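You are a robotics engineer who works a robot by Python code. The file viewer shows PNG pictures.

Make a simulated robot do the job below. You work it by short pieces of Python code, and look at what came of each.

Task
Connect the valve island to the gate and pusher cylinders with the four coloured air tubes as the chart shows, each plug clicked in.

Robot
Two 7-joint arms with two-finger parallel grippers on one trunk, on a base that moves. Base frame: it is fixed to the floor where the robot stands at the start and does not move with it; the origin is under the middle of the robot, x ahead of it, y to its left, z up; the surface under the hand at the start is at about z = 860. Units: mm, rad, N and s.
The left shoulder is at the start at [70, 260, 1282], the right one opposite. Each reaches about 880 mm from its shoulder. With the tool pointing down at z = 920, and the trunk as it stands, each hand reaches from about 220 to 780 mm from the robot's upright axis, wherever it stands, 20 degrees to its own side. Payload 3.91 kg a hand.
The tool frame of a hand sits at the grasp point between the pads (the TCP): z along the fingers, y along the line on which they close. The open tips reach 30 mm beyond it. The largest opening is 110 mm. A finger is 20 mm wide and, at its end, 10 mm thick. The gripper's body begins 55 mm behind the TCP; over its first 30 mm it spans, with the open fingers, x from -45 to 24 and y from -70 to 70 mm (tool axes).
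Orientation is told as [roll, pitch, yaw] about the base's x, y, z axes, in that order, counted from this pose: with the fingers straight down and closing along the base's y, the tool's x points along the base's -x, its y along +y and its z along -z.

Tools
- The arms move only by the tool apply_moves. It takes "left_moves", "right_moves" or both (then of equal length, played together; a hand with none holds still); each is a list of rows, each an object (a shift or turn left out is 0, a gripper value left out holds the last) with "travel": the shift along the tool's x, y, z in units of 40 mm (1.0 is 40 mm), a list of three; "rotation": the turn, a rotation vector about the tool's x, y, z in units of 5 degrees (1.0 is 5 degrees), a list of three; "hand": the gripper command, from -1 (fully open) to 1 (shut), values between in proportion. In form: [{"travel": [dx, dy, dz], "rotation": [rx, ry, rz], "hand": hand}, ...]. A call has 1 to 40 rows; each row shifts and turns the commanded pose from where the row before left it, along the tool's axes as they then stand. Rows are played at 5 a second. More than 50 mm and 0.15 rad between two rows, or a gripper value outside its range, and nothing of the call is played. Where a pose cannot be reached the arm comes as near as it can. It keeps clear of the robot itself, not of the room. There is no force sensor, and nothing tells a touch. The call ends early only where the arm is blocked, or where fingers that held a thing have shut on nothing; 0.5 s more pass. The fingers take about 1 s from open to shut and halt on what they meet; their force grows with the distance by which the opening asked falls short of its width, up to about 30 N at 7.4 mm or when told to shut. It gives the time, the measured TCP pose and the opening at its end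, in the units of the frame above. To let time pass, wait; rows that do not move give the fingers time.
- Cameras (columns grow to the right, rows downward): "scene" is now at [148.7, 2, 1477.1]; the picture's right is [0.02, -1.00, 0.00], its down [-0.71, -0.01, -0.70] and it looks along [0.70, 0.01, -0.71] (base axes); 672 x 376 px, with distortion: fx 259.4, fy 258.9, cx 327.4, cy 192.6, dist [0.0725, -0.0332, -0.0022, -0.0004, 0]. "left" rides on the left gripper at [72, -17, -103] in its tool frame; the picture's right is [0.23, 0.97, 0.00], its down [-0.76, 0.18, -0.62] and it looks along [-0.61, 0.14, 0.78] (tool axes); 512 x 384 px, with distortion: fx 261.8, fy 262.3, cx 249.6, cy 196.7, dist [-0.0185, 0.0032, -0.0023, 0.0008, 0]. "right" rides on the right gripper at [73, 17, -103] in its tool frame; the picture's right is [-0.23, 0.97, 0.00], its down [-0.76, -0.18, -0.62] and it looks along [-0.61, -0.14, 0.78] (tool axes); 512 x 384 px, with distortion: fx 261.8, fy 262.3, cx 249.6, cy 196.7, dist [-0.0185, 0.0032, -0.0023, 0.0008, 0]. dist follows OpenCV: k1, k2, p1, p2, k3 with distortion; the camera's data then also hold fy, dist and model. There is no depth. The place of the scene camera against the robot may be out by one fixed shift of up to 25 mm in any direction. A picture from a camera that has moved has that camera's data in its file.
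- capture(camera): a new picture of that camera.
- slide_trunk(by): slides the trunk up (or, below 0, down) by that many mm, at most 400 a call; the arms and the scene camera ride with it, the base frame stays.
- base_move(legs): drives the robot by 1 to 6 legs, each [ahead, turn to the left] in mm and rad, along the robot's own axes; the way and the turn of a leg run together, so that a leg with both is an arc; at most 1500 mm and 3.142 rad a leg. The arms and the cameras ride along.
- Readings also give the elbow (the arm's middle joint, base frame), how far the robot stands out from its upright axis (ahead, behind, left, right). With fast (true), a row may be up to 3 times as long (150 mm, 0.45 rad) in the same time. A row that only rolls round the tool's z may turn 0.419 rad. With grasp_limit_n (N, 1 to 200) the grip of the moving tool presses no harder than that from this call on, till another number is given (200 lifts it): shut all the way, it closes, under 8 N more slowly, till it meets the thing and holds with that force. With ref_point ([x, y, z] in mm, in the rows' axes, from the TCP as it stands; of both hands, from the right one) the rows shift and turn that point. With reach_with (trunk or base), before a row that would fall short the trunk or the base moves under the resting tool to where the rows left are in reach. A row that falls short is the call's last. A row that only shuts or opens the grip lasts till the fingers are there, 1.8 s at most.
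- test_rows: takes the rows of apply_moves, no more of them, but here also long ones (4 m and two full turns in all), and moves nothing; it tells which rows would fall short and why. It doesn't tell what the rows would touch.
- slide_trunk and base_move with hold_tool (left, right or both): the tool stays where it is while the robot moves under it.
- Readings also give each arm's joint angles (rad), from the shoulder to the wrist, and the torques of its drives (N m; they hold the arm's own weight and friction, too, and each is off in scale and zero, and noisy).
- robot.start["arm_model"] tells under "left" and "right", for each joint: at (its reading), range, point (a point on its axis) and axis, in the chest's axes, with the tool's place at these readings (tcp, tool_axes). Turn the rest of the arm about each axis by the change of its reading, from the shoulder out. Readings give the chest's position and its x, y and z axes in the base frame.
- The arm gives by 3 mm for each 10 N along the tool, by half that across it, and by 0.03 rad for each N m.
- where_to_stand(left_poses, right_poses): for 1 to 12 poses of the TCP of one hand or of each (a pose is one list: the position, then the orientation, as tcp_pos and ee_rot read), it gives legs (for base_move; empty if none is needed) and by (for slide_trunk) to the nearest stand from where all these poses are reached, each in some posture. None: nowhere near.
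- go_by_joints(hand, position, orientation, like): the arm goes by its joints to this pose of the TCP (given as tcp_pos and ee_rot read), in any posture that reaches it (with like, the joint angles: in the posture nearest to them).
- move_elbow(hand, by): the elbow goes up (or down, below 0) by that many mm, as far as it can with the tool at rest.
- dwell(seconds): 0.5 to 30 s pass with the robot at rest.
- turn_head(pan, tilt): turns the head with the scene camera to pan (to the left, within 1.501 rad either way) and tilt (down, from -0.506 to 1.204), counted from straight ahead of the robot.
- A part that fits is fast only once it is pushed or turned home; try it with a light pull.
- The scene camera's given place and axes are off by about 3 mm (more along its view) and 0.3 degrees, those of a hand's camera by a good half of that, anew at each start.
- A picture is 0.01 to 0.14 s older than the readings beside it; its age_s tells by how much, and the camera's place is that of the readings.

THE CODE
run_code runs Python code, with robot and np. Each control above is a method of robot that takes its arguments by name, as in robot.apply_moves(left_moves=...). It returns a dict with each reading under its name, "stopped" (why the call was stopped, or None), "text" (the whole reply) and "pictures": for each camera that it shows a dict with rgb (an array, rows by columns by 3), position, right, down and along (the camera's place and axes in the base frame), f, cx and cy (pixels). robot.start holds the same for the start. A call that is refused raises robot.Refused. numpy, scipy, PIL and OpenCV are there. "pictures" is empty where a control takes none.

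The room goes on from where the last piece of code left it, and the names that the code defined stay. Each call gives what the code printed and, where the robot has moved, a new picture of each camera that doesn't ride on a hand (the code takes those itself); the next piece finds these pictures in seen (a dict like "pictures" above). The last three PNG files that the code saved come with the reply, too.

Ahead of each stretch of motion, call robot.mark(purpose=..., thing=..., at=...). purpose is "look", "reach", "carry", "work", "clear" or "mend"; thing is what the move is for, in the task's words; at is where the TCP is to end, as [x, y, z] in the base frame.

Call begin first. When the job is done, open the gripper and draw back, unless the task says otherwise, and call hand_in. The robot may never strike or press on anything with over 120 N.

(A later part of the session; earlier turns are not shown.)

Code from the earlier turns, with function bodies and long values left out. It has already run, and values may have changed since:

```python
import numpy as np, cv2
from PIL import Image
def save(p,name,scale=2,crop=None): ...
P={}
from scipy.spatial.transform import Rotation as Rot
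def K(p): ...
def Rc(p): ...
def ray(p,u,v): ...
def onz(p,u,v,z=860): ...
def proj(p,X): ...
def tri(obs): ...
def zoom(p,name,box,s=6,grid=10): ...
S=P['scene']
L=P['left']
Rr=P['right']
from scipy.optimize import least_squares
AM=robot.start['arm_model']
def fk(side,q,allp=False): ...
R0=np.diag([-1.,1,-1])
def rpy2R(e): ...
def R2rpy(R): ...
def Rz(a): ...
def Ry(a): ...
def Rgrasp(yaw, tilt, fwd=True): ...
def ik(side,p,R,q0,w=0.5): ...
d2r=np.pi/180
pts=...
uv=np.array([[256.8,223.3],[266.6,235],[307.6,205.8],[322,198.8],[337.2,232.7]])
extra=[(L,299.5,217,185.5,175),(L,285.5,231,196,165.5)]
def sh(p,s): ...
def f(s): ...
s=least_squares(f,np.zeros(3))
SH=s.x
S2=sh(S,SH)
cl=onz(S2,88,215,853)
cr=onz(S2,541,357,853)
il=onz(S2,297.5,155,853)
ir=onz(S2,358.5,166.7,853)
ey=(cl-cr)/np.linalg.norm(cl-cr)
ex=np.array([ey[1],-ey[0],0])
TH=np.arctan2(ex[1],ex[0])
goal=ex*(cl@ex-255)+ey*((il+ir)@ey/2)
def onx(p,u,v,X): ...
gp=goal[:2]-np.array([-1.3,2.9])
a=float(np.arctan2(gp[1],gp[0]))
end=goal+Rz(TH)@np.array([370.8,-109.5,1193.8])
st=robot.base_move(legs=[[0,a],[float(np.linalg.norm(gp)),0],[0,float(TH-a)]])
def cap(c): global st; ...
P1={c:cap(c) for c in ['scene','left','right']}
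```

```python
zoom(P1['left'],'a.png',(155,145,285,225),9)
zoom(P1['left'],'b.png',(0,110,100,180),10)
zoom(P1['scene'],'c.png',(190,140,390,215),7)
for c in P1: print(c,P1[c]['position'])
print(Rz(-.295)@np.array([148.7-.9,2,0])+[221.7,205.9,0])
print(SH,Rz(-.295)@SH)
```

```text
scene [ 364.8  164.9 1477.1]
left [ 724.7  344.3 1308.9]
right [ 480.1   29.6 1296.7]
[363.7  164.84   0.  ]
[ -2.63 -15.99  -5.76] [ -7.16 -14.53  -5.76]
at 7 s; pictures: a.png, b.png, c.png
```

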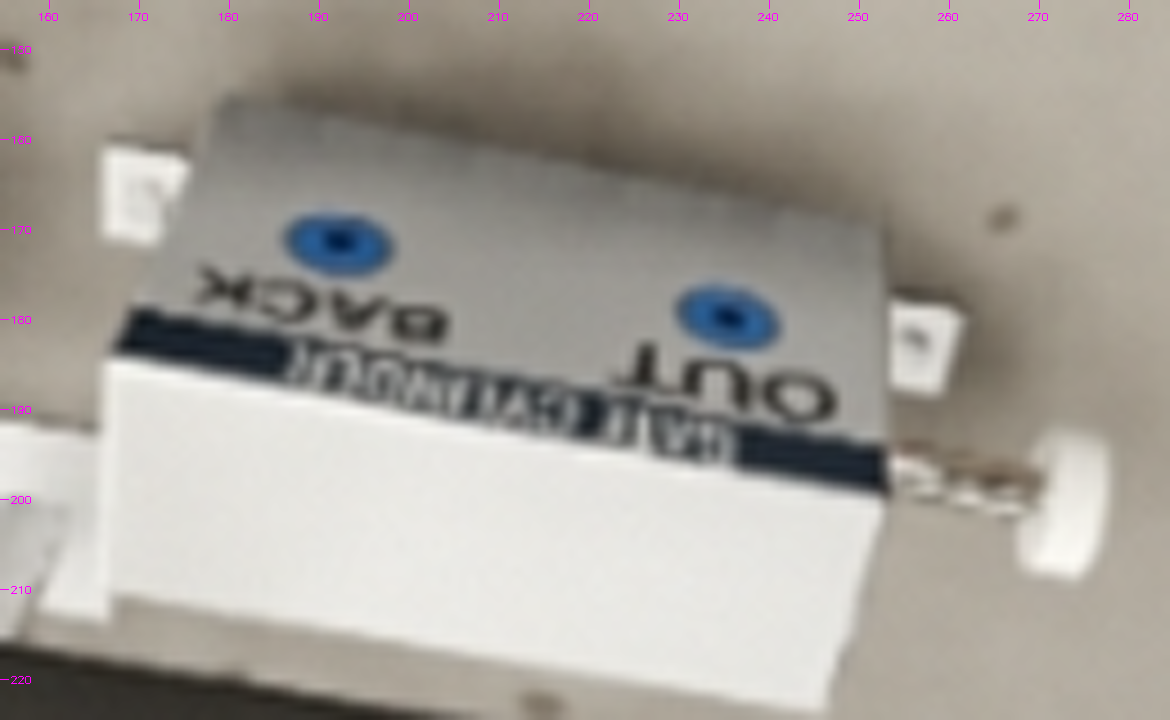

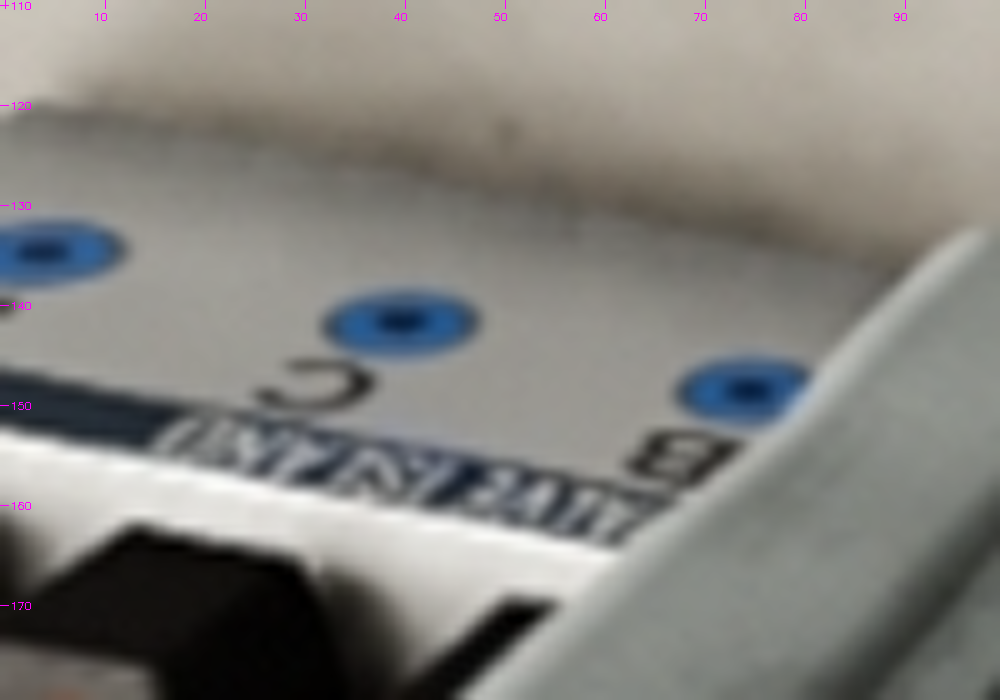

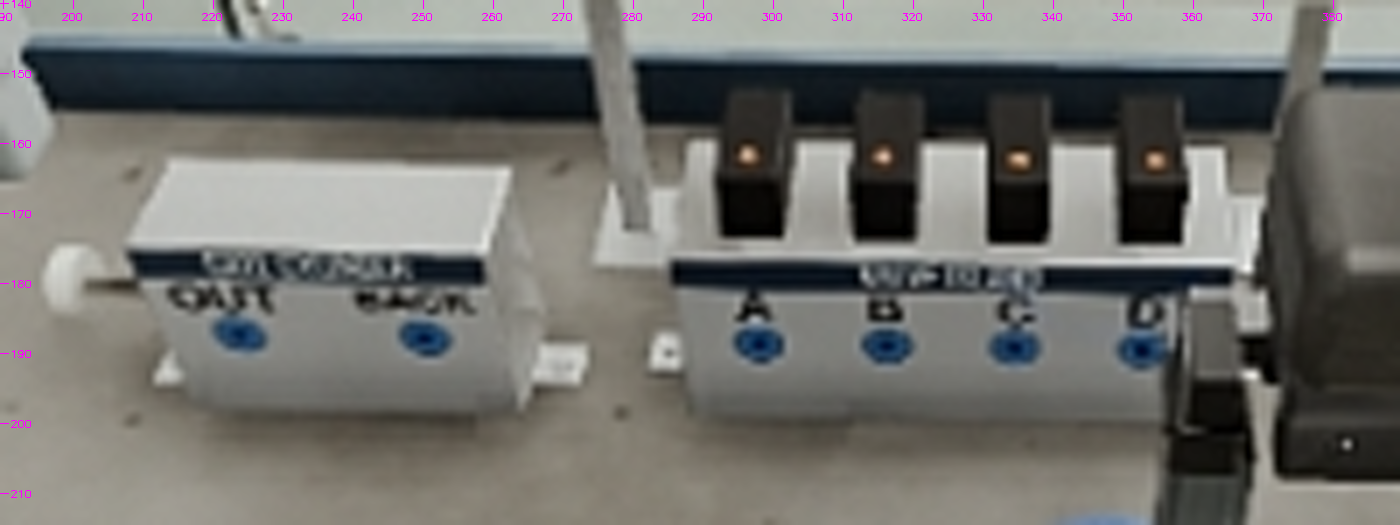

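```python
RT=Rz(-TH);OT=np.array([152.,270,0])
def toT(p): return RT@np.array(p,float)-OT
def toB(p): return RT.T@(np.array(p,float)+OT)
def picT(p,scene=False,hd=None):
    q=dict(p);pos=np.array(p['position'],float)
    if scene: pos=pos+(SH if hd is None else Rz(hd)@SH)
    q['position']=toT(pos)
    for k in('right','down','along'): q[k]=RT@np.array(p[k])
    return q
def pose(r,side): return toT(r[side+'_tcp_pos']),RT@rpy2R(r[side+'_ee_rot'])
r=robot.capture(camera='left');print(r.keys())
S0=picT(P['scene'],True);L0=picT(P['left']);R0p=picT(P['right'])
L1=picT(P1['left']);R1=picT(P1['right'])
def ring(p,u,v,rad=14,show=False):
    # centre of the blue ring of a port
    s=6;x0=max(0,int(u-rad));y0=max(0,int(v-rad))
    im=p['rgb'][y0:int(v+rad)+1,x0:int(u+rad)+1].astype(np.float32)
    im=cv2.resize(im,None,fx=s,fy=s,interpolation=cv2.INTER_CUBIC)
    b=im[...,2]-im[...,0];m=(b>0.5*(np.percentile(b,97)+np.percentile(b,20))).astype(np.uint8)
    cs,_=cv2.findContours(m,cv2.RETR_EXTERNAL,cv2.CHAIN_APPROX_NONE)
    c0=np.array([(u-x0+.5)*s,(v-y0+.5)*s])
    cs=[c for c in cs if len(c)>30]
    c=min(cs,key=lambda c:np.linalg.norm(c[:,0].mean(0)-c0))
    e=cv2.fitEllipse(c)
    cont=(c[:,0]+.5)/s-.5+[x0,y0]
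    return np.array([(e[0][0]+.5)/s-.5+x0,(e[0][1]+.5)/s-.5+y0]),np.array(e[1])/s,cont
for hd in (None,TH):
    S1=picT(P1['scene'],True,hd)
    print('check',proj(S1,[toT(p) for p in pts]).ravel())
    ob=dict(GO=[(S0,250,134.5),(S1,223.7,187.2),(L1,235.5,179.7),(R1,505,197.5)],GB=[(S0,269,138.5),(S1,250.2,187.8),(L1,192.3,171.5)],B=[(S0,319.8,148.8),(S1,316.3,189),(L1,74.2,148.5)],C=[(S0,334.7,151.8),(S1,334.5,189.2),(L1,39.8,141.6)],D=[(S0,349.8,154.7),(S1,352.7,189.5),(L1,3.8,134.6)],A=[(S0,305.2,145.8),(S1,298,188.7)])
    for n in ob: print(n,*tri(ob[n]))
zoom(S1,'a.png',(260,230,390,335),8)
zoom(R1,'b.png',(280,85,370,165),10)
zoom(R1,'c.png',(145,160,215,215),12)
```

```text
dict_keys(['stopped', 'text', 'taken', 'pictures'])
check [274.06 309.8  293.26 324.   326.53 265.43 340.42 250.93 374.8  292.89]
GO [719.1  306.53 908.87] [array([0.05, 0.77]), array([-0.38,  0.31]), array([-0.43, -0.02]), array([0.75, 1.76])]
GB [719.39 226.41 909.8 ] [array([0.1 , 0.37]), array([-0.51, -0.15]), array([-0.6 ,  0.31])]
B [719.09  23.39 909.19] [array([0.13, 0.37]), array([-0.46, -0.16]), array([-0.61,  0.23])]
C [719.54 -32.78 908.46] [array([0.09, 0.36]), array([-0.43, -0.04]), array([-0.72,  0.42])]
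D [718.91 -88.71 909.07] [array([0.1 , 0.36]), array([-0.42, -0.1 ]), array([-0.72,  0.32])]
A [710.16  76.67 917.83] [array([-0.05,  0.06]), array([ 0.04, -0.07])]
check [274.45 307.62 293.55 321.65 326.6  263.74 340.42 249.38 374.6  290.93]
GO [718.63 306.97 908.15] [array([-0.07,  0.98]), array([-0.01, -0.49]), array([-0.13, -0.4 ]), array([0.81, 1.3 ])]
GB [718.55 226.74 909.05] [array([-0.05,  0.64]), array([-0.25, -0.87]), array([-0.3 , -0.26])]
B [718.33  23.44 908.35] [array([0.05, 0.67]), array([-0.38, -0.87]), array([-0.4 , -0.38])]
C [718.8  -32.83 907.6 ] [array([0.04, 0.67]), array([-0.39, -0.76]), array([-0.55, -0.21])]
D [718.17 -88.85 908.21] [array([0.07, 0.69]), array([-0.44, -0.81]), array([-0.59, -0.33])]
A [705.42  75.8  919.76] [array([-0.33,  0.4 ]), array([ 0.3 , -0.52])]
at 7 s; pictures: a.png, b.png, c.png
```

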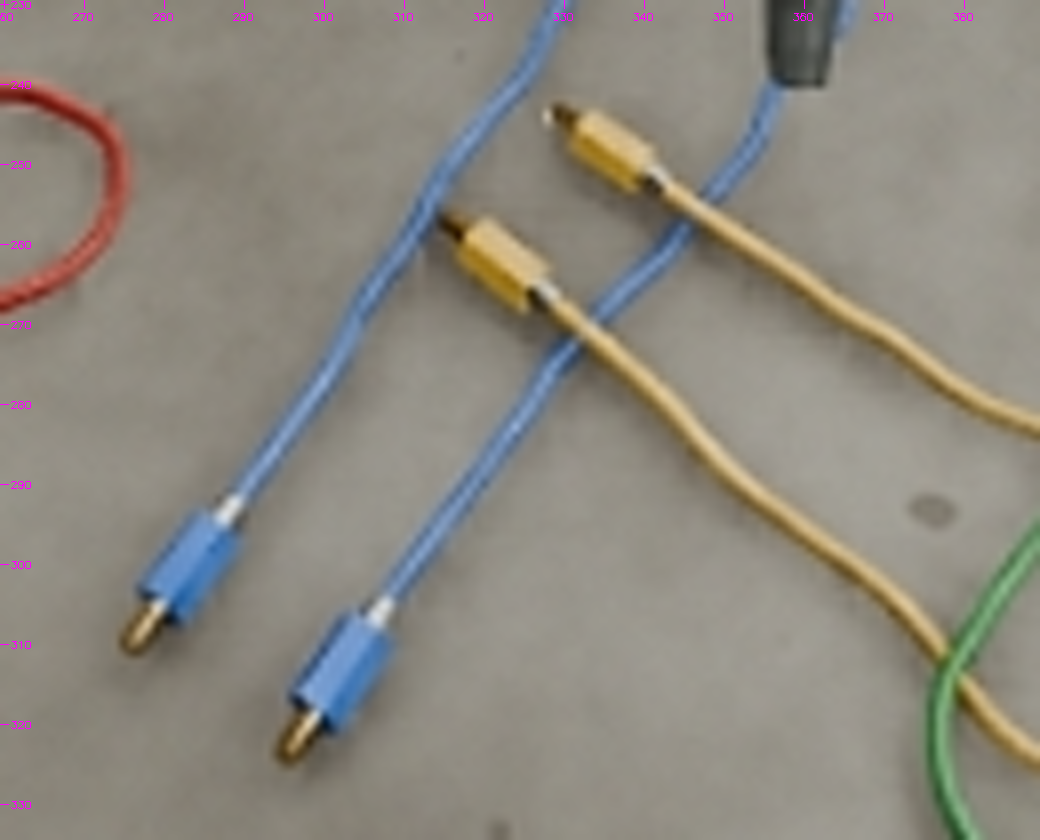

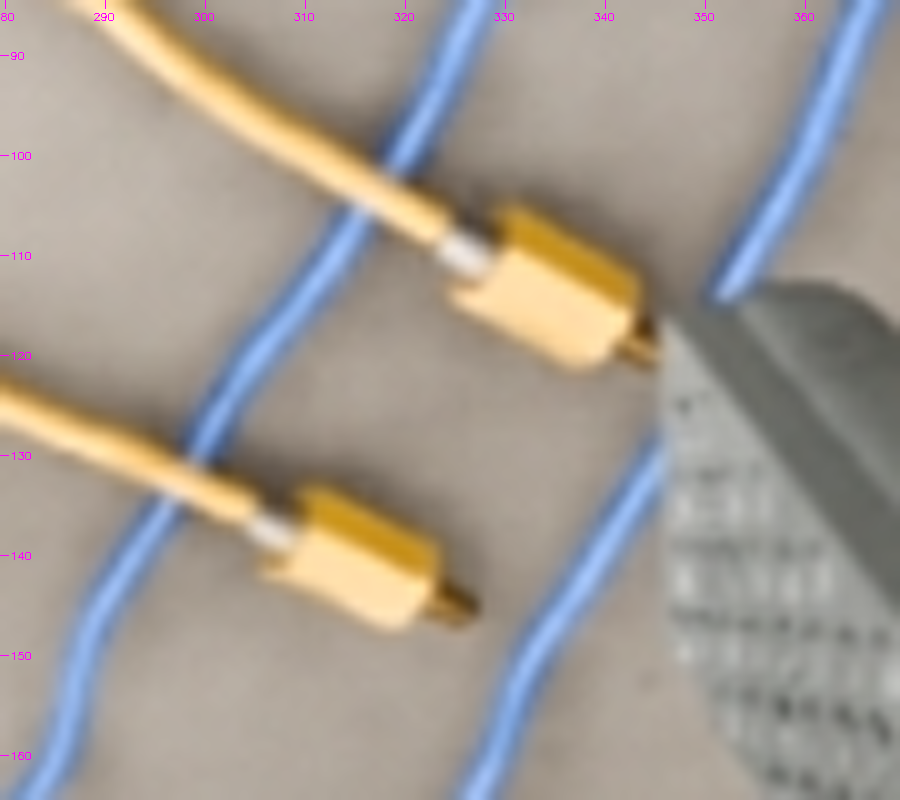

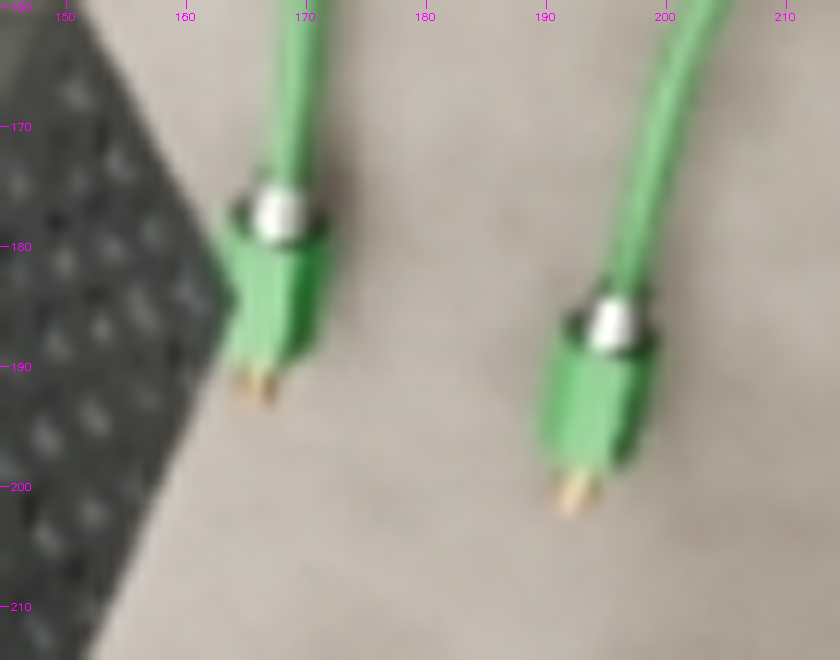

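```python
from scipy.interpolate import PchipInterpolator
S1=picT(P1['scene'],True)
print('g1c',tri([(R0p,213.3,211),(R1,167.8,177.3)]),onz(R1,167.8,177.3,863),onz(R1,165.7,193,861.5),onz(R0p,204.3,222.5,861.5))
print('g2c',tri([(R0p,233.7,223.2),(R1,195.5,186.3)]),onz(R1,195.5,186.3,863),onz(R1,191.8,202.3,861.5),onz(R0p,224.2,233.5,861.5))
def Rp(yaw,tilt,spin=-180): return Rz(yaw*d2r)@Ry(-tilt*d2r)@Rz(spin*d2r)@R0
def hv(w): return float(np.clip(1-w/55.,-1,1))
PAR={'left':np.array([0.,0,0]),'right':np.array([0.,0,0])}
GW={'left':110.,'right':110.}
def plan(side,wps,v=36.,w=0.125,n=None,ease=True,start=None):
    # wps: list of (pos,(yaw,tilt,spin),opening); smooth path from the measured pose
    p0,Rm=pose(st,side) if start is None else start
    Kn=np.array([np.r_[p0,PAR[side],GW[side]]]+[np.r_[p,a,g] for p,a,g in wps])
    seg=[max(np.linalg.norm(b[:3]-a[:3])/v,np.hypot(b[3]+b[5]-a[3]-a[5],b[4]-a[4])*d2r/w,.3) for a,b in zip(Kn[:-1],Kn[1:])]
    t=np.r_[0,np.cumsum(seg)];f=PchipInterpolator(t,Kn)
    tt=np.linspace(0,t[-1],300);Q=f(tt);Rs=[Rp(*q[3:6]) for q in Q]
    c=np.r_[0,np.cumsum([max(np.linalg.norm(Q[i+1,:3]-Q[i,:3])/v,Rot.from_matrix(Rs[i].T@Rs[i+1]).magnitude()/w,1e-6) for i in range(299)])]
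    if n is None: n=max(2,int(np.ceil(c[-1]+(1.7 if ease else 0))))
    wt=np.ones(n)
    if ease:
        for i,k in enumerate((.4,.75)):
            if i<n: wt[i]=min(wt[i],k);wt[-1-i]=min(wt[-1-i],k)
    s=np.cumsum(wt)/wt.sum();Q=f(np.interp(s*c[-1],c,tt))
    e0=Rot.from_matrix(Rm@Rp(*PAR[side]).T).as_rotvec()
    ps=[(q[:3],Rot.from_rotvec(e0*(1-si)).as_matrix()@Rp(*q[3:6]),q[6]) for q,si in zip(Q,s)]
    return dict(side=side,rows=torows(p0,Rm,ps),ps=ps,par=Kn[-1,3:6],g=Kn[-1,6])
def torows(p,R,ps):
    rows=[]
    for p1,R1_,g in ps:
        r=dict(travel=[float(x) for x in R.T@(p1-p)/40],rotation=[float(x) for x in Rot.from_matrix(R.T@R1_).as_rotvec()/(5*d2r)])
        if g is not None: r['hand']=hv(g)
        rows.append(r);p,R=p1,R1_
    return rows
def show(side):
    p,R=pose(st,side)
    print(side,'t',st['time'],'p',p,'roterr deg',Rot.from_matrix(R@Rp(*PAR[side]).T).as_rotvec()/d2r,'grip',st[side+'_grip_width'],'q',np.array(st[side+'_joint angles']),'tau',np.array(st[side+'_joint torques']),'chest',st['chest position'][2],'stopped',st['stopped'])
def test(*pl): print(robot.test_rows(**{p['side']+'_moves':p['rows'] for p in pl})['text'])
def run(*pl,**kw):
    global st
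    st=robot.apply_moves(**{p['side']+'_moves':p['rows'] for p in pl},**kw)
    for p in pl:
        PAR[p['side']]=np.array(p['par']);GW[p['side']]=p['g'];show(p['side']);print('  miss',pose(st,p['side'])[0]-p['ps'][-1][0])
def mark(purpose,thing,p): robot.mark(purpose=purpose,thing=thing,at=[round(float(x),1) for x in toB(p)])
LOG=[]
def cap(c):
    p=picT(robot.capture(camera=c)['pictures'][c],c=='scene')
    p['cam']=c;p['st']=st
    if c!='scene': p['tcp']=pose(st,c)
    LOG.append(p);return p
for p,s_,c in((L0,robot.start,'left'),(R0p,robot.start,'right'),(L1,st,'left'),(R1,st,'right')):
    p['tcp']=pose(s_,c);p['cam']=c;print(c,p['tcp'][1].T@(p['position']-p['tcp'][0]),(p['tcp'][1].T@Rc(p)).T.ravel()*100)
print('sol',tri([(S0,336.8,126.8),(S1,335.3,162.2),(L1,7,183)]))
print('chart post',onz(S1,280.5,172.3,857))
pl=plan('right',[([500,-270,1110],(-15,20,-125),70),([555,-338,985],(-31,35,-180),44)])
print(len(pl['rows']));test(pl)
```

```text
g1c (array([ 548.23, -329.46,  865.91]), [array([ 0.14, -0.19]), array([-0.06,  0.23])]) [ 549.43 -330.59  863.  ] [ 586.32 -352.42  861.5 ] [ 589.71 -352.05  861.5 ]
g2c (array([ 581.84, -283.5 ,  866.31]), [array([ 0.23, -0.33]), array([-0.13,  0.41])]) [ 583.09 -284.2   863.  ] [ 622.72 -307.85  861.5 ] [ 623.4  -306.05  861.5 ]
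left [  71.32  -15.93 -103.14] [ 22.48  97.44  -0.14 -76.03  17.44 -62.57 -60.95  14.18  78.  ]
right [  72.13   15.56 -103.9 ] [-22.87  97.35   0.07 -76.22 -17.86 -62.23 -60.57 -14.28  78.28]
left [  70.38  -17.41 -102.6 ] [ 22.81  97.36   0.04 -76.13  17.87 -62.33 -60.7   14.19  78.2 ]
right [  73.34   16.25 -104.78] [-22.56  97.42   0.3  -76.25 -17.47 -62.3  -60.64 -14.27  78.23]
sol (array([742.1 , -32.52, 996.74]), [array([0.4 , 0.26]), array([-0.72, -0.14]), array([-0.7 , -0.06])])
chart post [853.52 158.31 857.  ]
32
every row is in reach
at 7 s; pictures: scene
```

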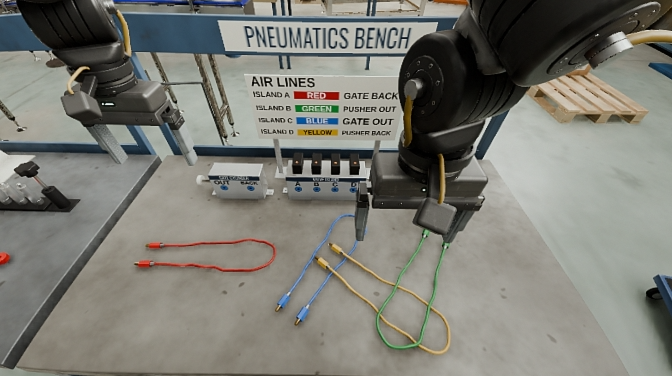

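```python
mark('reach','green air tube plug',[553,-333,886])
run(pl)
R2=cap('right');save(R2,'a.png');S2=cap('scene');zoom(S2,'b.png',(340,130,520,260),6)
```

```text
right t 13.6 p [ 554.86 -338.26  985.  ] roterr deg [ 0.06  0.09 -0.02] grip 43.9 q [ 1.79  0.58 -2.2   2.   -1.25 -0.6   0.39] tau [20.   -1.82  6.47 -0.5  -0.59 -0.44  0.04] chest 1282.2 stopped None
  miss [-0.14 -0.26 -0.  ]
at 14 s; pictures: scene, a.png, b.png
```

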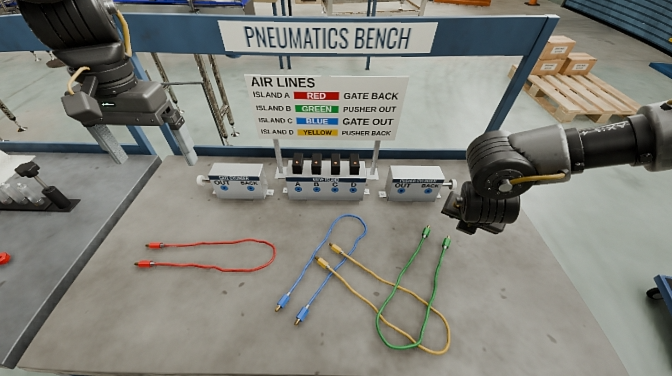

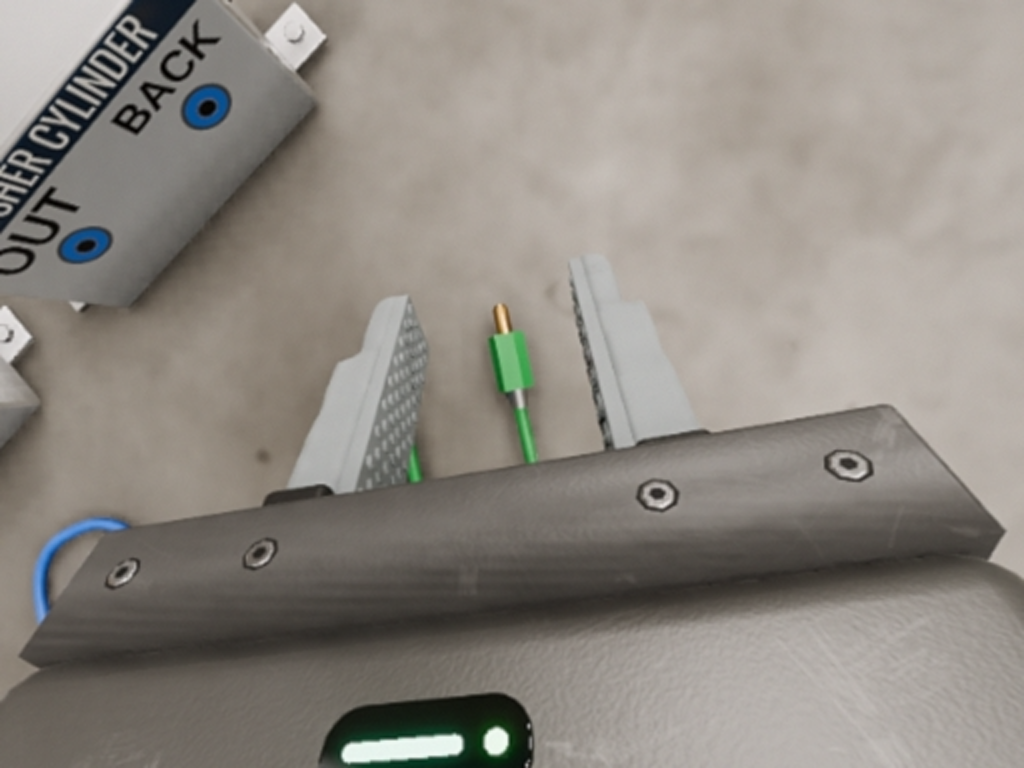

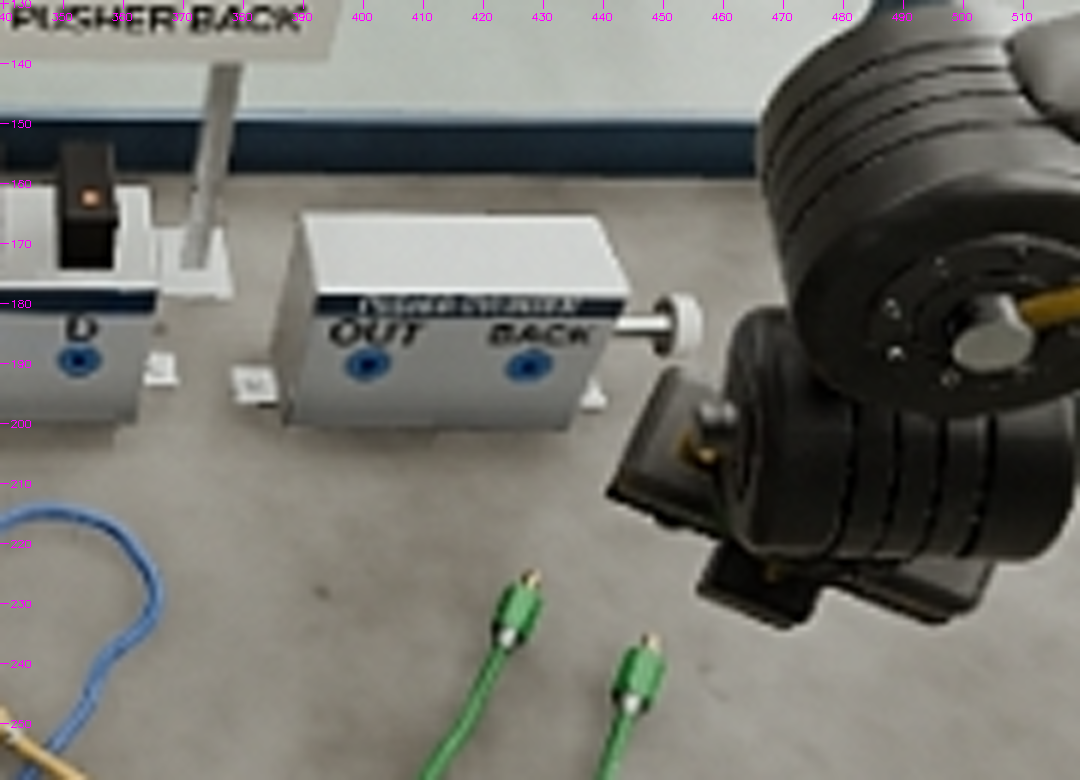

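```python
zoom(R2,'a.png',(225,140,290,215),12)
for n,(u,v),(a,b) in (('PB',(103.5,53.5),(427.5,190.5)),('PO',(42.5,122.5),(400.7,190))):
    c,ax,cont=ring(R2,u,v,18);cs=ring(S2,a,b,7)[0]
    X,e=tri([(R2,*c),(S2,*cs)]);print(n,c,ax,cs,X,e)
def onX(p,u,v,X):
    d=ray(p,u,v);o=np.array(p['position']);return o+d*(X-o[0])/d[0]
def portc(p,u,v,X=719,rad=18):
    c,ax,cont=ring(p,u,v,rad)
    Q=np.array([onX(p,a,b,X) for a,b in cont[::3]])
    e=cv2.fitEllipse(Q[:,1:].astype(np.float32));C=np.array([X,*e[0]])
    return C,np.array(e[1]),proj(p,C)
print(portc(R2,103.5,53.5),portc(R2,42.5,122.5))
print(R2['position'],R2['tcp'][1].T@(R2['position']-R2['tcp'][0]))
print('stain',tri([(R2,131.7,227.7),(R1,237.3,188.5),(S2,393,228)]))
zoom(R2,'b.png',(180,115,330,250),7)
```

```text
PB [102.8   53.04] [17.93 22.49] [427.7  190.56] [ 711.27 -312.26  918.54] [array([2.36, 1.68]), array([-0.1 , -0.59])]
PO [ 42.08 122.18] [14.42 23.87] [400.87 190.09] [ 713.18 -234.04  916.95] [array([2.12, 1.11]), array([-0.05, -0.5 ])]
(array([ 719.  , -310.34,  911.91]), array([18.1 , 18.25]), array([103.06,  53.29])) (array([ 719.  , -230.46,  912.19]), array([18.11, 18.45]), array([ 42.4 , 122.32]))
[ 546.77 -352.94 1113.7 ] [  74.14   16.75 -105.2 ]
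stain (array([ 609.85, -202.51,  863.29]), [array([2.57, 0.65]), array([-0.04,  0.83]), array([-0.54, -0.23])])
at 14 s; pictures: a.png, b.png
```

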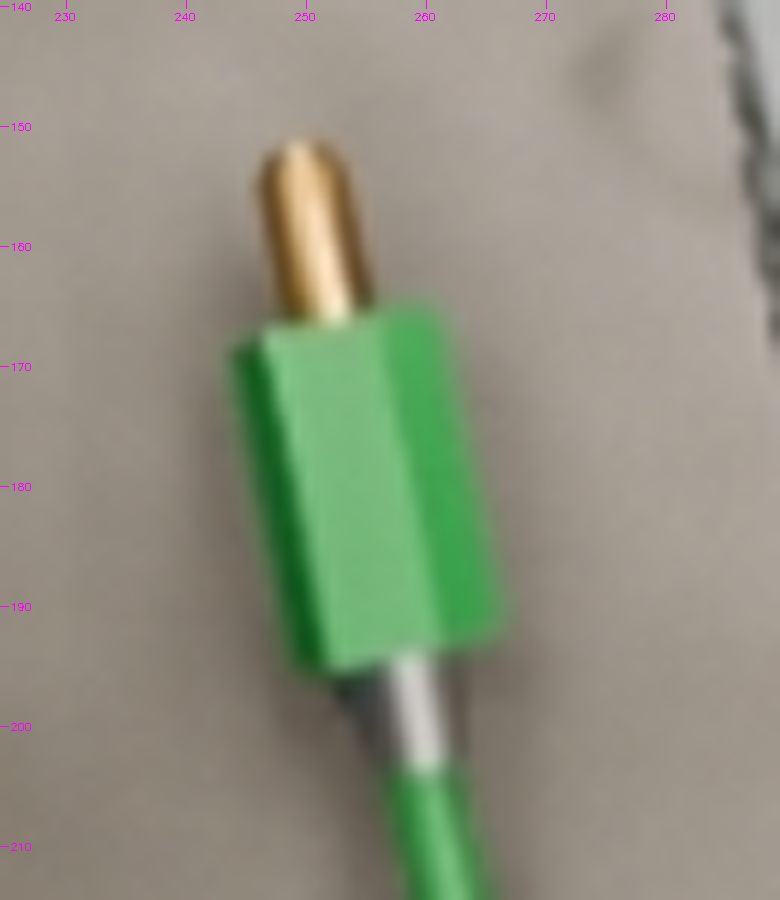

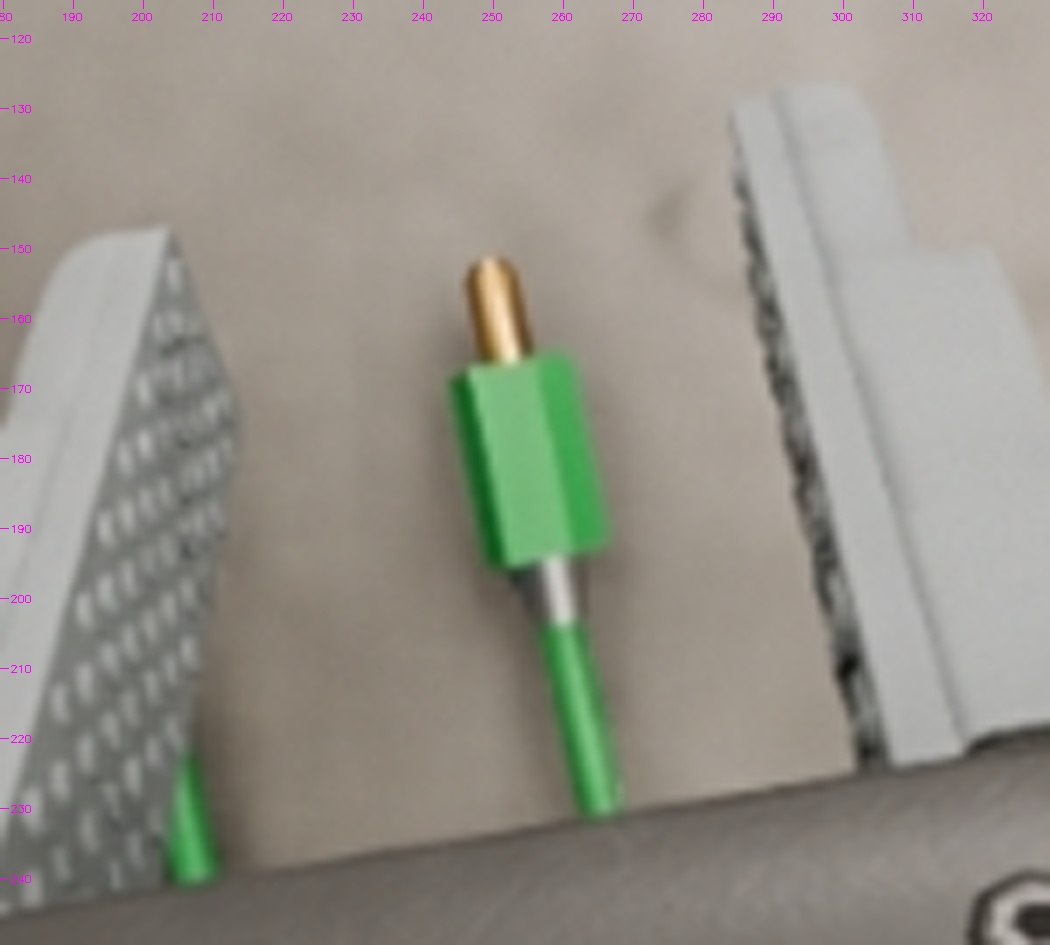

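```python
def toolcam(side):
    ps=[p for p in [L0,R0p,L1,R1]+LOG if p.get('cam')==side]
    pos=np.mean([p['tcp'][1].T@(p['position']-p['tcp'][0]) for p in ps],0)
    R=Rot.from_matrix([p['tcp'][1].T@Rc(p) for p in ps]).mean().as_matrix()
    q=dict(ps[-1]);q.update(position=pos,right=R[:,0],down=R[:,1],along=R[:,2]);return q
TC={s:toolcam(s) for s in('left','right')}
for s in TC:
  print(s,TC[s]['position'])
  for w in (110,44):
    print(w,proj(TC[s],[[x,y*w/2,30] for y in(-1,1) for x in (10,-10)]).ravel())
a=zoom(R1,None,(125,145,185,205),9);b=zoom(R1,None,(330,100,390,160),9)
c=zoom(L1,None,(115,100,175,160),9);d=zoom(L1,None,(320,145,380,205),9)
Image.fromarray(np.vstack([np.hstack([a,b]),np.hstack([c,d])])).save('a.png')
for n,uv,z in(('tip',(249.3,151.3),861),('f1',(243.5,168.3),861),('f2',(261.2,164.6),861),('b1',(249,195),861),('b2',(266.5,191.7),861),('col',(259.7,203.5),861),('s1',(247.2,160),861),('s2',(254.6,158.7),861)): print(n,onz(R2,*uv,z))
```

```text
left [  70.85  -16.67 -102.87]
110 [151.   112.64 151.05 146.53 346.54 154.91 332.08 182.48]
44 [214.05 126.21 209.08 158.07 292.24 143.12 281.49 172.44]
right [  73.2    16.18 -104.63]
110 [156.56 157.42 170.46 184.35 348.57 115.99 348.53 149.06]
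44 [209.81 145.87 220.16 174.5  286.59 129.31 291.37 160.39]
tip [ 587.3  -344.44  861.  ]
f1 [ 579.01 -329.38  861.  ]
f2 [ 570.08 -344.51  861.  ]
b1 [ 556.14 -316.11  861.  ]
b2 [ 547.23 -331.05  861.  ]
col [ 543.03 -318.47  861.  ]
s1 [ 582.5  -337.39  861.  ]
s2 [ 578.57 -343.53  861.  ]
at 14 s; pictures: a.png
```

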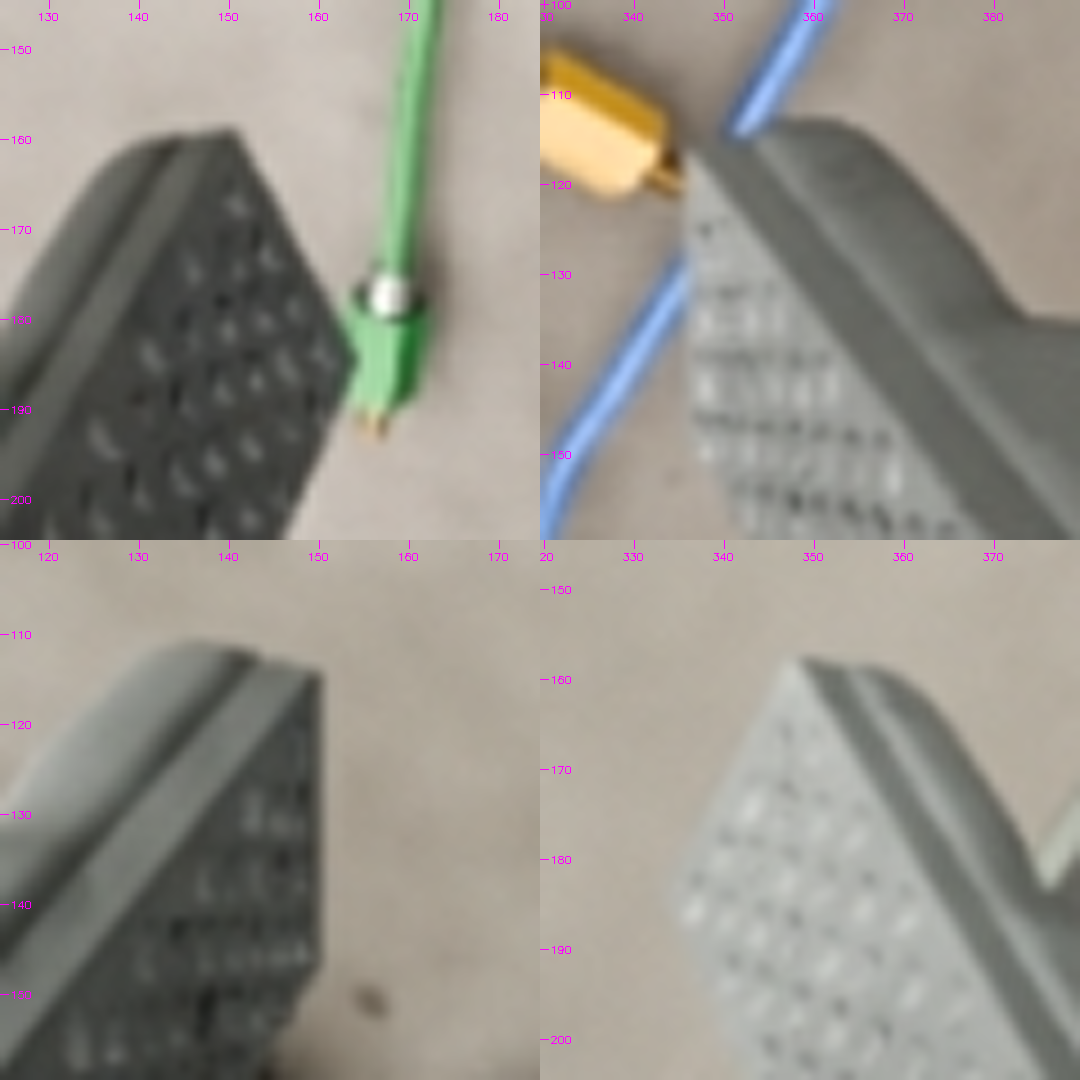

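```python
S0['cam']='scene';S1['cam']='scene'
FING={'right':[(110,1,-1,150.7,158.7),(110,-1,-1,164.3,185),(110,1,1,345.5,115.5),(110,-1,1,346.2,149.5),(43.9,1,-1,203.6,147),(43.9,-1,-1,214,174),(43.9,1,1,283.7,128.7)],
      'left':[(110,1,-1,150.3,113.7),(110,-1,-1,150.2,147),(110,1,1,347.7,157.5),(110,-1,1,333.2,184.5)]}
def spot(p,u,v,rad=6):
    g=cv2.GaussianBlur(p['rgb'].astype(np.float32).mean(2),(0,0),.8)
    for _ in range(3):
        x0,y0=int(round(u))-rad,int(round(v))-rad;w=g[y0:y0+2*rad+1,x0:x0+2*rad+1];bg=np.percentile(w,65)
        m=np.clip(bg-w-.4*(bg-w.min()),0,None);yy,xx=np.mgrid[:w.shape[0],:w.shape[1]]
        u,v=x0+(m*xx).sum()/m.sum(),y0+(m*yy).sum()/m.sum()
    return (p,u,v)
def rg(p,u,v,rad=10): return (p,*ring(p,u,v,rad)[0])
OB=dict(GO=[rg(S0,250,134.5,4),rg(S1,223.7,187.2,6),rg(L1,235.5,179.7)],GB=[rg(S0,269,138.5,4),rg(S1,250.2,187.8,6),rg(L1,192.3,171.5)],
 A=[rg(S0,305.2,145.8,4),rg(S1,298,188.7,6)],B=[rg(S0,319.8,148.8,4),rg(S1,316.3,189,6),(L1,74.2,148.5)],C=[rg(S0,334.7,151.8,4),rg(S1,334.5,189.2,6),rg(L1,39.8,141.6)],D=[rg(S0,349.8,154.7,4),(S1,*ring(S2,352.7,189.5,6)[0]),(L1,3.8,134.6)],
 PO=[(S1,400.87,190.09),(R2,42.4,122.32)],PB=[(S1,427.7,190.56),(R2,103.06,53.29)],
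 t1=[spot(L0,32,50,8),spot(R0p,313.2,163.3,7),spot(R1,249.3,86.3,7),spot(S0,337.2,232.7,5),spot(S1,376,293.3,6)],
 t2=[spot(R2,131.7,227.7),spot(R1,237.3,188.5,4),(S1,*spot(S2,393,228,3)[1:])],
 t3=[spot(L0,217.3,153,6),spot(R0p,468,179.5,6),spot(R1,465.5,45.7,8),spot(S0,240,202.5,4),spot(S1,241.5,285,5)],
 t4=[spot(L0,237.5,153,5),spot(R0p,489.3,172.3,5),spot(R1,495.5,24.5,7),spot(S0,226.7,204.3,4),spot(S1,224.5,292,4)],
 t5=[spot(R0p,118.5,110,8),spot(R1,26,87,8),spot(S0,474.7,301,6),spot(S1,552,338,7)],
 t6=[spot(L1,266,168.7,4),spot(S1,208.5,199.3,3)],t7=[spot(L1,156,150.7,3),spot(S1,278.3,198.3,3)],
 b1=[(L0,182.3,100.8),(R0p,441.7,150.8),(S0,256.8,223.3),(S1,275.8,310.4)],b2=[(L0,161.3,69.8),(R0p,425,135.2),(S0,266.6,235),(S1,295,324.6)],
 y1=[(L0,98.3,122.7),(R0p,363.2,194.8),(R1,326,109.7),(S1,327.3,266.3)],y2=[(L0,73.2,132.7),(R0p,341,209.8),(R1,306.8,137.2),(S1,341.3,251.8)],
 g1t=[(R2,249.3,151.8),(R1,165.7,193),(R0p,204.3,222.5)],g2t=[(R1,191.8,202.3),(R0p,224.2,233.5)],g2c=[(R0p,233.7,223.2),(R1,195.5,186.3)])
def adj(p,d):
    q=dict(p);R=Rc(p);q['position']=p['position']+R@d[:3];R=R@cv2.Rodrigues(np.array(d[3:6],float))[0]
    q.update(right=R[:,0],down=R[:,1],along=R[:,2]);return q
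def avgpose(p):
    if p['cam']=='scene': return p
    t=TC[p['cam']];q=dict(p);P_,R_=p['tcp']
    q['position']=(p['position']+P_+R_@t['position'])/2
    R=Rot.from_matrix([Rc(p),R_@Rc(t)]).mean().as_matrix();q.update(right=R[:,0],down=R[:,1],along=R[:,2]);return q
PORTS=['GO','GB','A','B','C','D','PO','PB']
def BA(verbose=True):
    global DM,PT,TZ,TC,DP
    TC={s:toolcam(s) for s in('left','right')}
    pics={id(o[0]):o[0] for n in OB for o in OB[n]};ids=list(pics);names=list(OB);cams=['left','right','scene']
    base={i:avgpose(pics[i]) for i in ids}
    def init(n):
        if len(OB[n])>1: return tri(OB[n])[0]
        return onz(*OB[n][0],855)
    x0=np.r_[np.zeros(18),np.zeros(6*len(ids)),np.concatenate([init(n) for n in names]),853,908,1,10,30]
    sc=np.array([1,1,1,.002,.002,.002])
    def un(x): return {c:x[6*i:6*i+6]*sc for i,c in enumerate(cams)},{k:x[18+6*i:24+6*i]*sc for i,k in enumerate(ids)},dict(zip(names,x[18+6*len(ids):-5].reshape(-1,3))),x[-5:]
    def f(x,det=False):
        dm,dp,pt,(tz,pz,po,hw,fz)=un(x);e=[];D={}
        cam={i:adj(adj(base[i],dp[i]),dm[pics[i]['cam']]) for i in ids}
        for c in cams: e.append(dm[c]/([6,6,6,.005,.005,.005] if c=='scene' else [1.5,1.5,2.2,.003,.003,.003]))
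        for i in ids: e.append(dp[i]/([1,1,.7,.001,.001,.001] if pics[i]['cam']=='scene' else [.5,.5,.5,.0012,.0012,.0012]))
        for n in names:
            D[n]=[proj(cam[id(p)],pt[n])-[u,v] for p,u,v in OB[n]]
            e+= [r/(.25 if n in PORTS else .35 if n[0]=='t' else .6) for r in D[n]]
            if n[0]=='t': e.append([(pt[n][2]-tz)/.1])
            if n in PORTS: e.append([(pt[n][2]-pz)/.2])
        for s in FING:
            c=adj(TC[s],dm[s])
            for w,sx,sy,u,v in FING[s]: e.append((proj(c,[sx*hw,sy*(w/2+po),fz])-[u,v])/.7)
        e.append([po/1,(hw-10)/.4,(fz-30)/.5])
        e.append((pt['A']-2*pt['B']+pt['C'])/.1);e.append((pt['B']-2*pt['C']+pt['D'])/.1)
        return D if det else np.concatenate(e)
    s=least_squares(f,x0,loss='soft_l1',f_scale=2,max_nfev=15)
    DM,DP,PT,g=un(s.x);TZ=g[0]
    print('cost',s.cost,len(s.fun)-len(x0),'tz,pz,po,hw,fz',g)
    for c in cams: print(c,DM[c][:3],DM[c][3:]/d2r)
    D=f(s.x,True)
    for n in names:
        if verbose or n in PORTS: print(n,PT[n],np.abs(D[n]).max().round(2))
def cal(p): return adj(adj(avgpose(p),DP.get(id(p),np.zeros(6))),DM[p['cam']])
def tcam(side): return adj(TC[side],DM[side])
BA()
```

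```text
cost 413.7689486824428 115 tz,pz,po,hw,fz [855.6  910.16   0.8    9.87  29.7 ]
left [-0.16 -0.56 -0.4 ] [ 0.01 -0.04 -0.03]
right [ 2.62 -0.11  0.75] [-0.02 -0.04  0.02]
scene [-0.28  0.02  0.1 ] [-0.   -0.01 -0.  ]
GO [720.04 306.56 909.57] 0.16
GB [720.14 226.31 909.6 ] 0.15
A [716.01  79.01 910.77] 0.45
B [717.72  23.08 910.32] 0.42
C [718.47 -32.87 909.87] 0.44
D [719.72 -88.85 909.4 ] 0.65
PO [ 713.38 -233.94  914.33] 0.31
PB [ 711.67 -312.59  916.08] 0.36
t1 [ 420.22 -132.43  855.6 ] 0.51
t2 [ 609.58 -202.68  860.23] 1.81
t3 [437.63 195.28 855.6 ] 0.43
t4 [418.45 229.81 855.59] 0.46
t5 [ 335.21 -485.76  856.67] 0.61
t6 [734.89 361.4  853.83] 1.35
t7 [734.93 142.31 852.43] 2.86
b1 [374.72 100.   863.27] 0.57
b2 [345.91  53.54 863.11] 0.57
y1 [482.71 -15.22 866.82] 0.46
y2 [524.26 -51.33 868.81] 0.47
g1t [ 583.58 -347.49  867.94] 1.45
g2t [ 619.69 -305.68  865.31] 0.48
g2c [ 581.89 -283.26  866.28] 0.64
at 14 s; pictures: none, as the robot has not moved
```

```python
import scipy.optimize as so
def least_squares(f,x0,**kw):
    if kw.get('loss'): return so.least_squares(f,x0,method='trf',x_scale='jac',max_nfev=12)
    return so.least_squares(f,x0,**kw)
BA()
```

```text
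cost 50.83323832752315 115 tz,pz,po,hw,fz [858.97 910.95   0.95   9.9   29.91]
left [-0.37 -0.65 -0.59] [ 0.04  0.08 -0.13]
right [ 2.34 -0.15  0.25] [-0.02  0.1   0.02]
scene [-3.51 -1.16  0.94] [-0.06  0.02 -0.1 ]
GO [717.46 307.43 910.96] 0.23
GB [717.76 227.63 910.97] 0.18
A [717.13  81.88 910.98] 0.18
B [717.16  25.95 910.97] 0.26
C [717.2  -29.96 910.96] 0.34
D [717.22 -85.87 910.95] 0.15
PO [ 717.01 -232.01  910.91] 0.22
PB [ 716.88 -311.9   910.92] 0.22
t1 [ 418.93 -129.94  858.97] 0.28
t2 [ 611.31 -200.52  858.99] 0.3
t3 [435.84 196.07 858.98] 0.17
t4 [416.67 230.4  858.98] 0.21
t5 [ 335.79 -482.99  858.97] 0.17
t6 [727.37 360.29 858.97] 0.58
t7 [725.2  146.13 858.96] 1.62
b1 [372.45 100.86 867.41] 0.32
b2 [344.07  54.75 867.02] 0.39
y1 [480.76 -13.18 870.41] 0.31
y2 [522.15 -48.89 872.16] 0.25
g1t [ 583.91 -346.18  867.11] 0.45
g2t [ 619.95 -302.22  865.66] 0.26
g2c [ 582.27 -279.87  866.37] 0.17
at 14 s; pictures: none, as the robot has not moved
```

```python
def dirv(yaw): return np.array([np.cos(yaw*d2r),np.sin(yaw*d2r),0])
def gpos(c,yaw,tilt=30,clr=1.5,gap=3.5):
    t=tilt*d2r;front=30*np.sin(t)+10*np.cos(t);low=30*np.cos(t)+10*np.sin(t)
    p=np.array([c[0],c[1],TZ+clr+low])+dirv(yaw)*(13-gap-front);return p
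yaw=-30.6;c=PT['g2t']-27.5*dirv(yaw);G=gpos(c,yaw);print(G)
mark('reach','green air tube plug',G)
pl=plan('right',[(G+[-3,-6,62],(yaw,31,-180),42),(G+[0,0,30],(yaw,30,-180),40)],v=25)
run(pl)
R3=cap('right');save(R3,'a.png');zoom(R3,'b.png',(195,100,315,220),8)
```

```text
[ 584.09 -281.02  891.45]
right t 15.5 p [ 585.64 -281.18  920.6 ] roterr deg [-0.28  0.01  0.01] grip 40.3 q [ 1.64  0.42 -2.18  1.74 -1.14 -0.53  0.29] tau [22.58  0.03  6.11 -0.42 -0.37 -0.47  0.  ] chest 1280.4 stopped None
  miss [ 1.54 -0.17 -0.85]
at 15 s; pictures: scene, a.png, b.png
```

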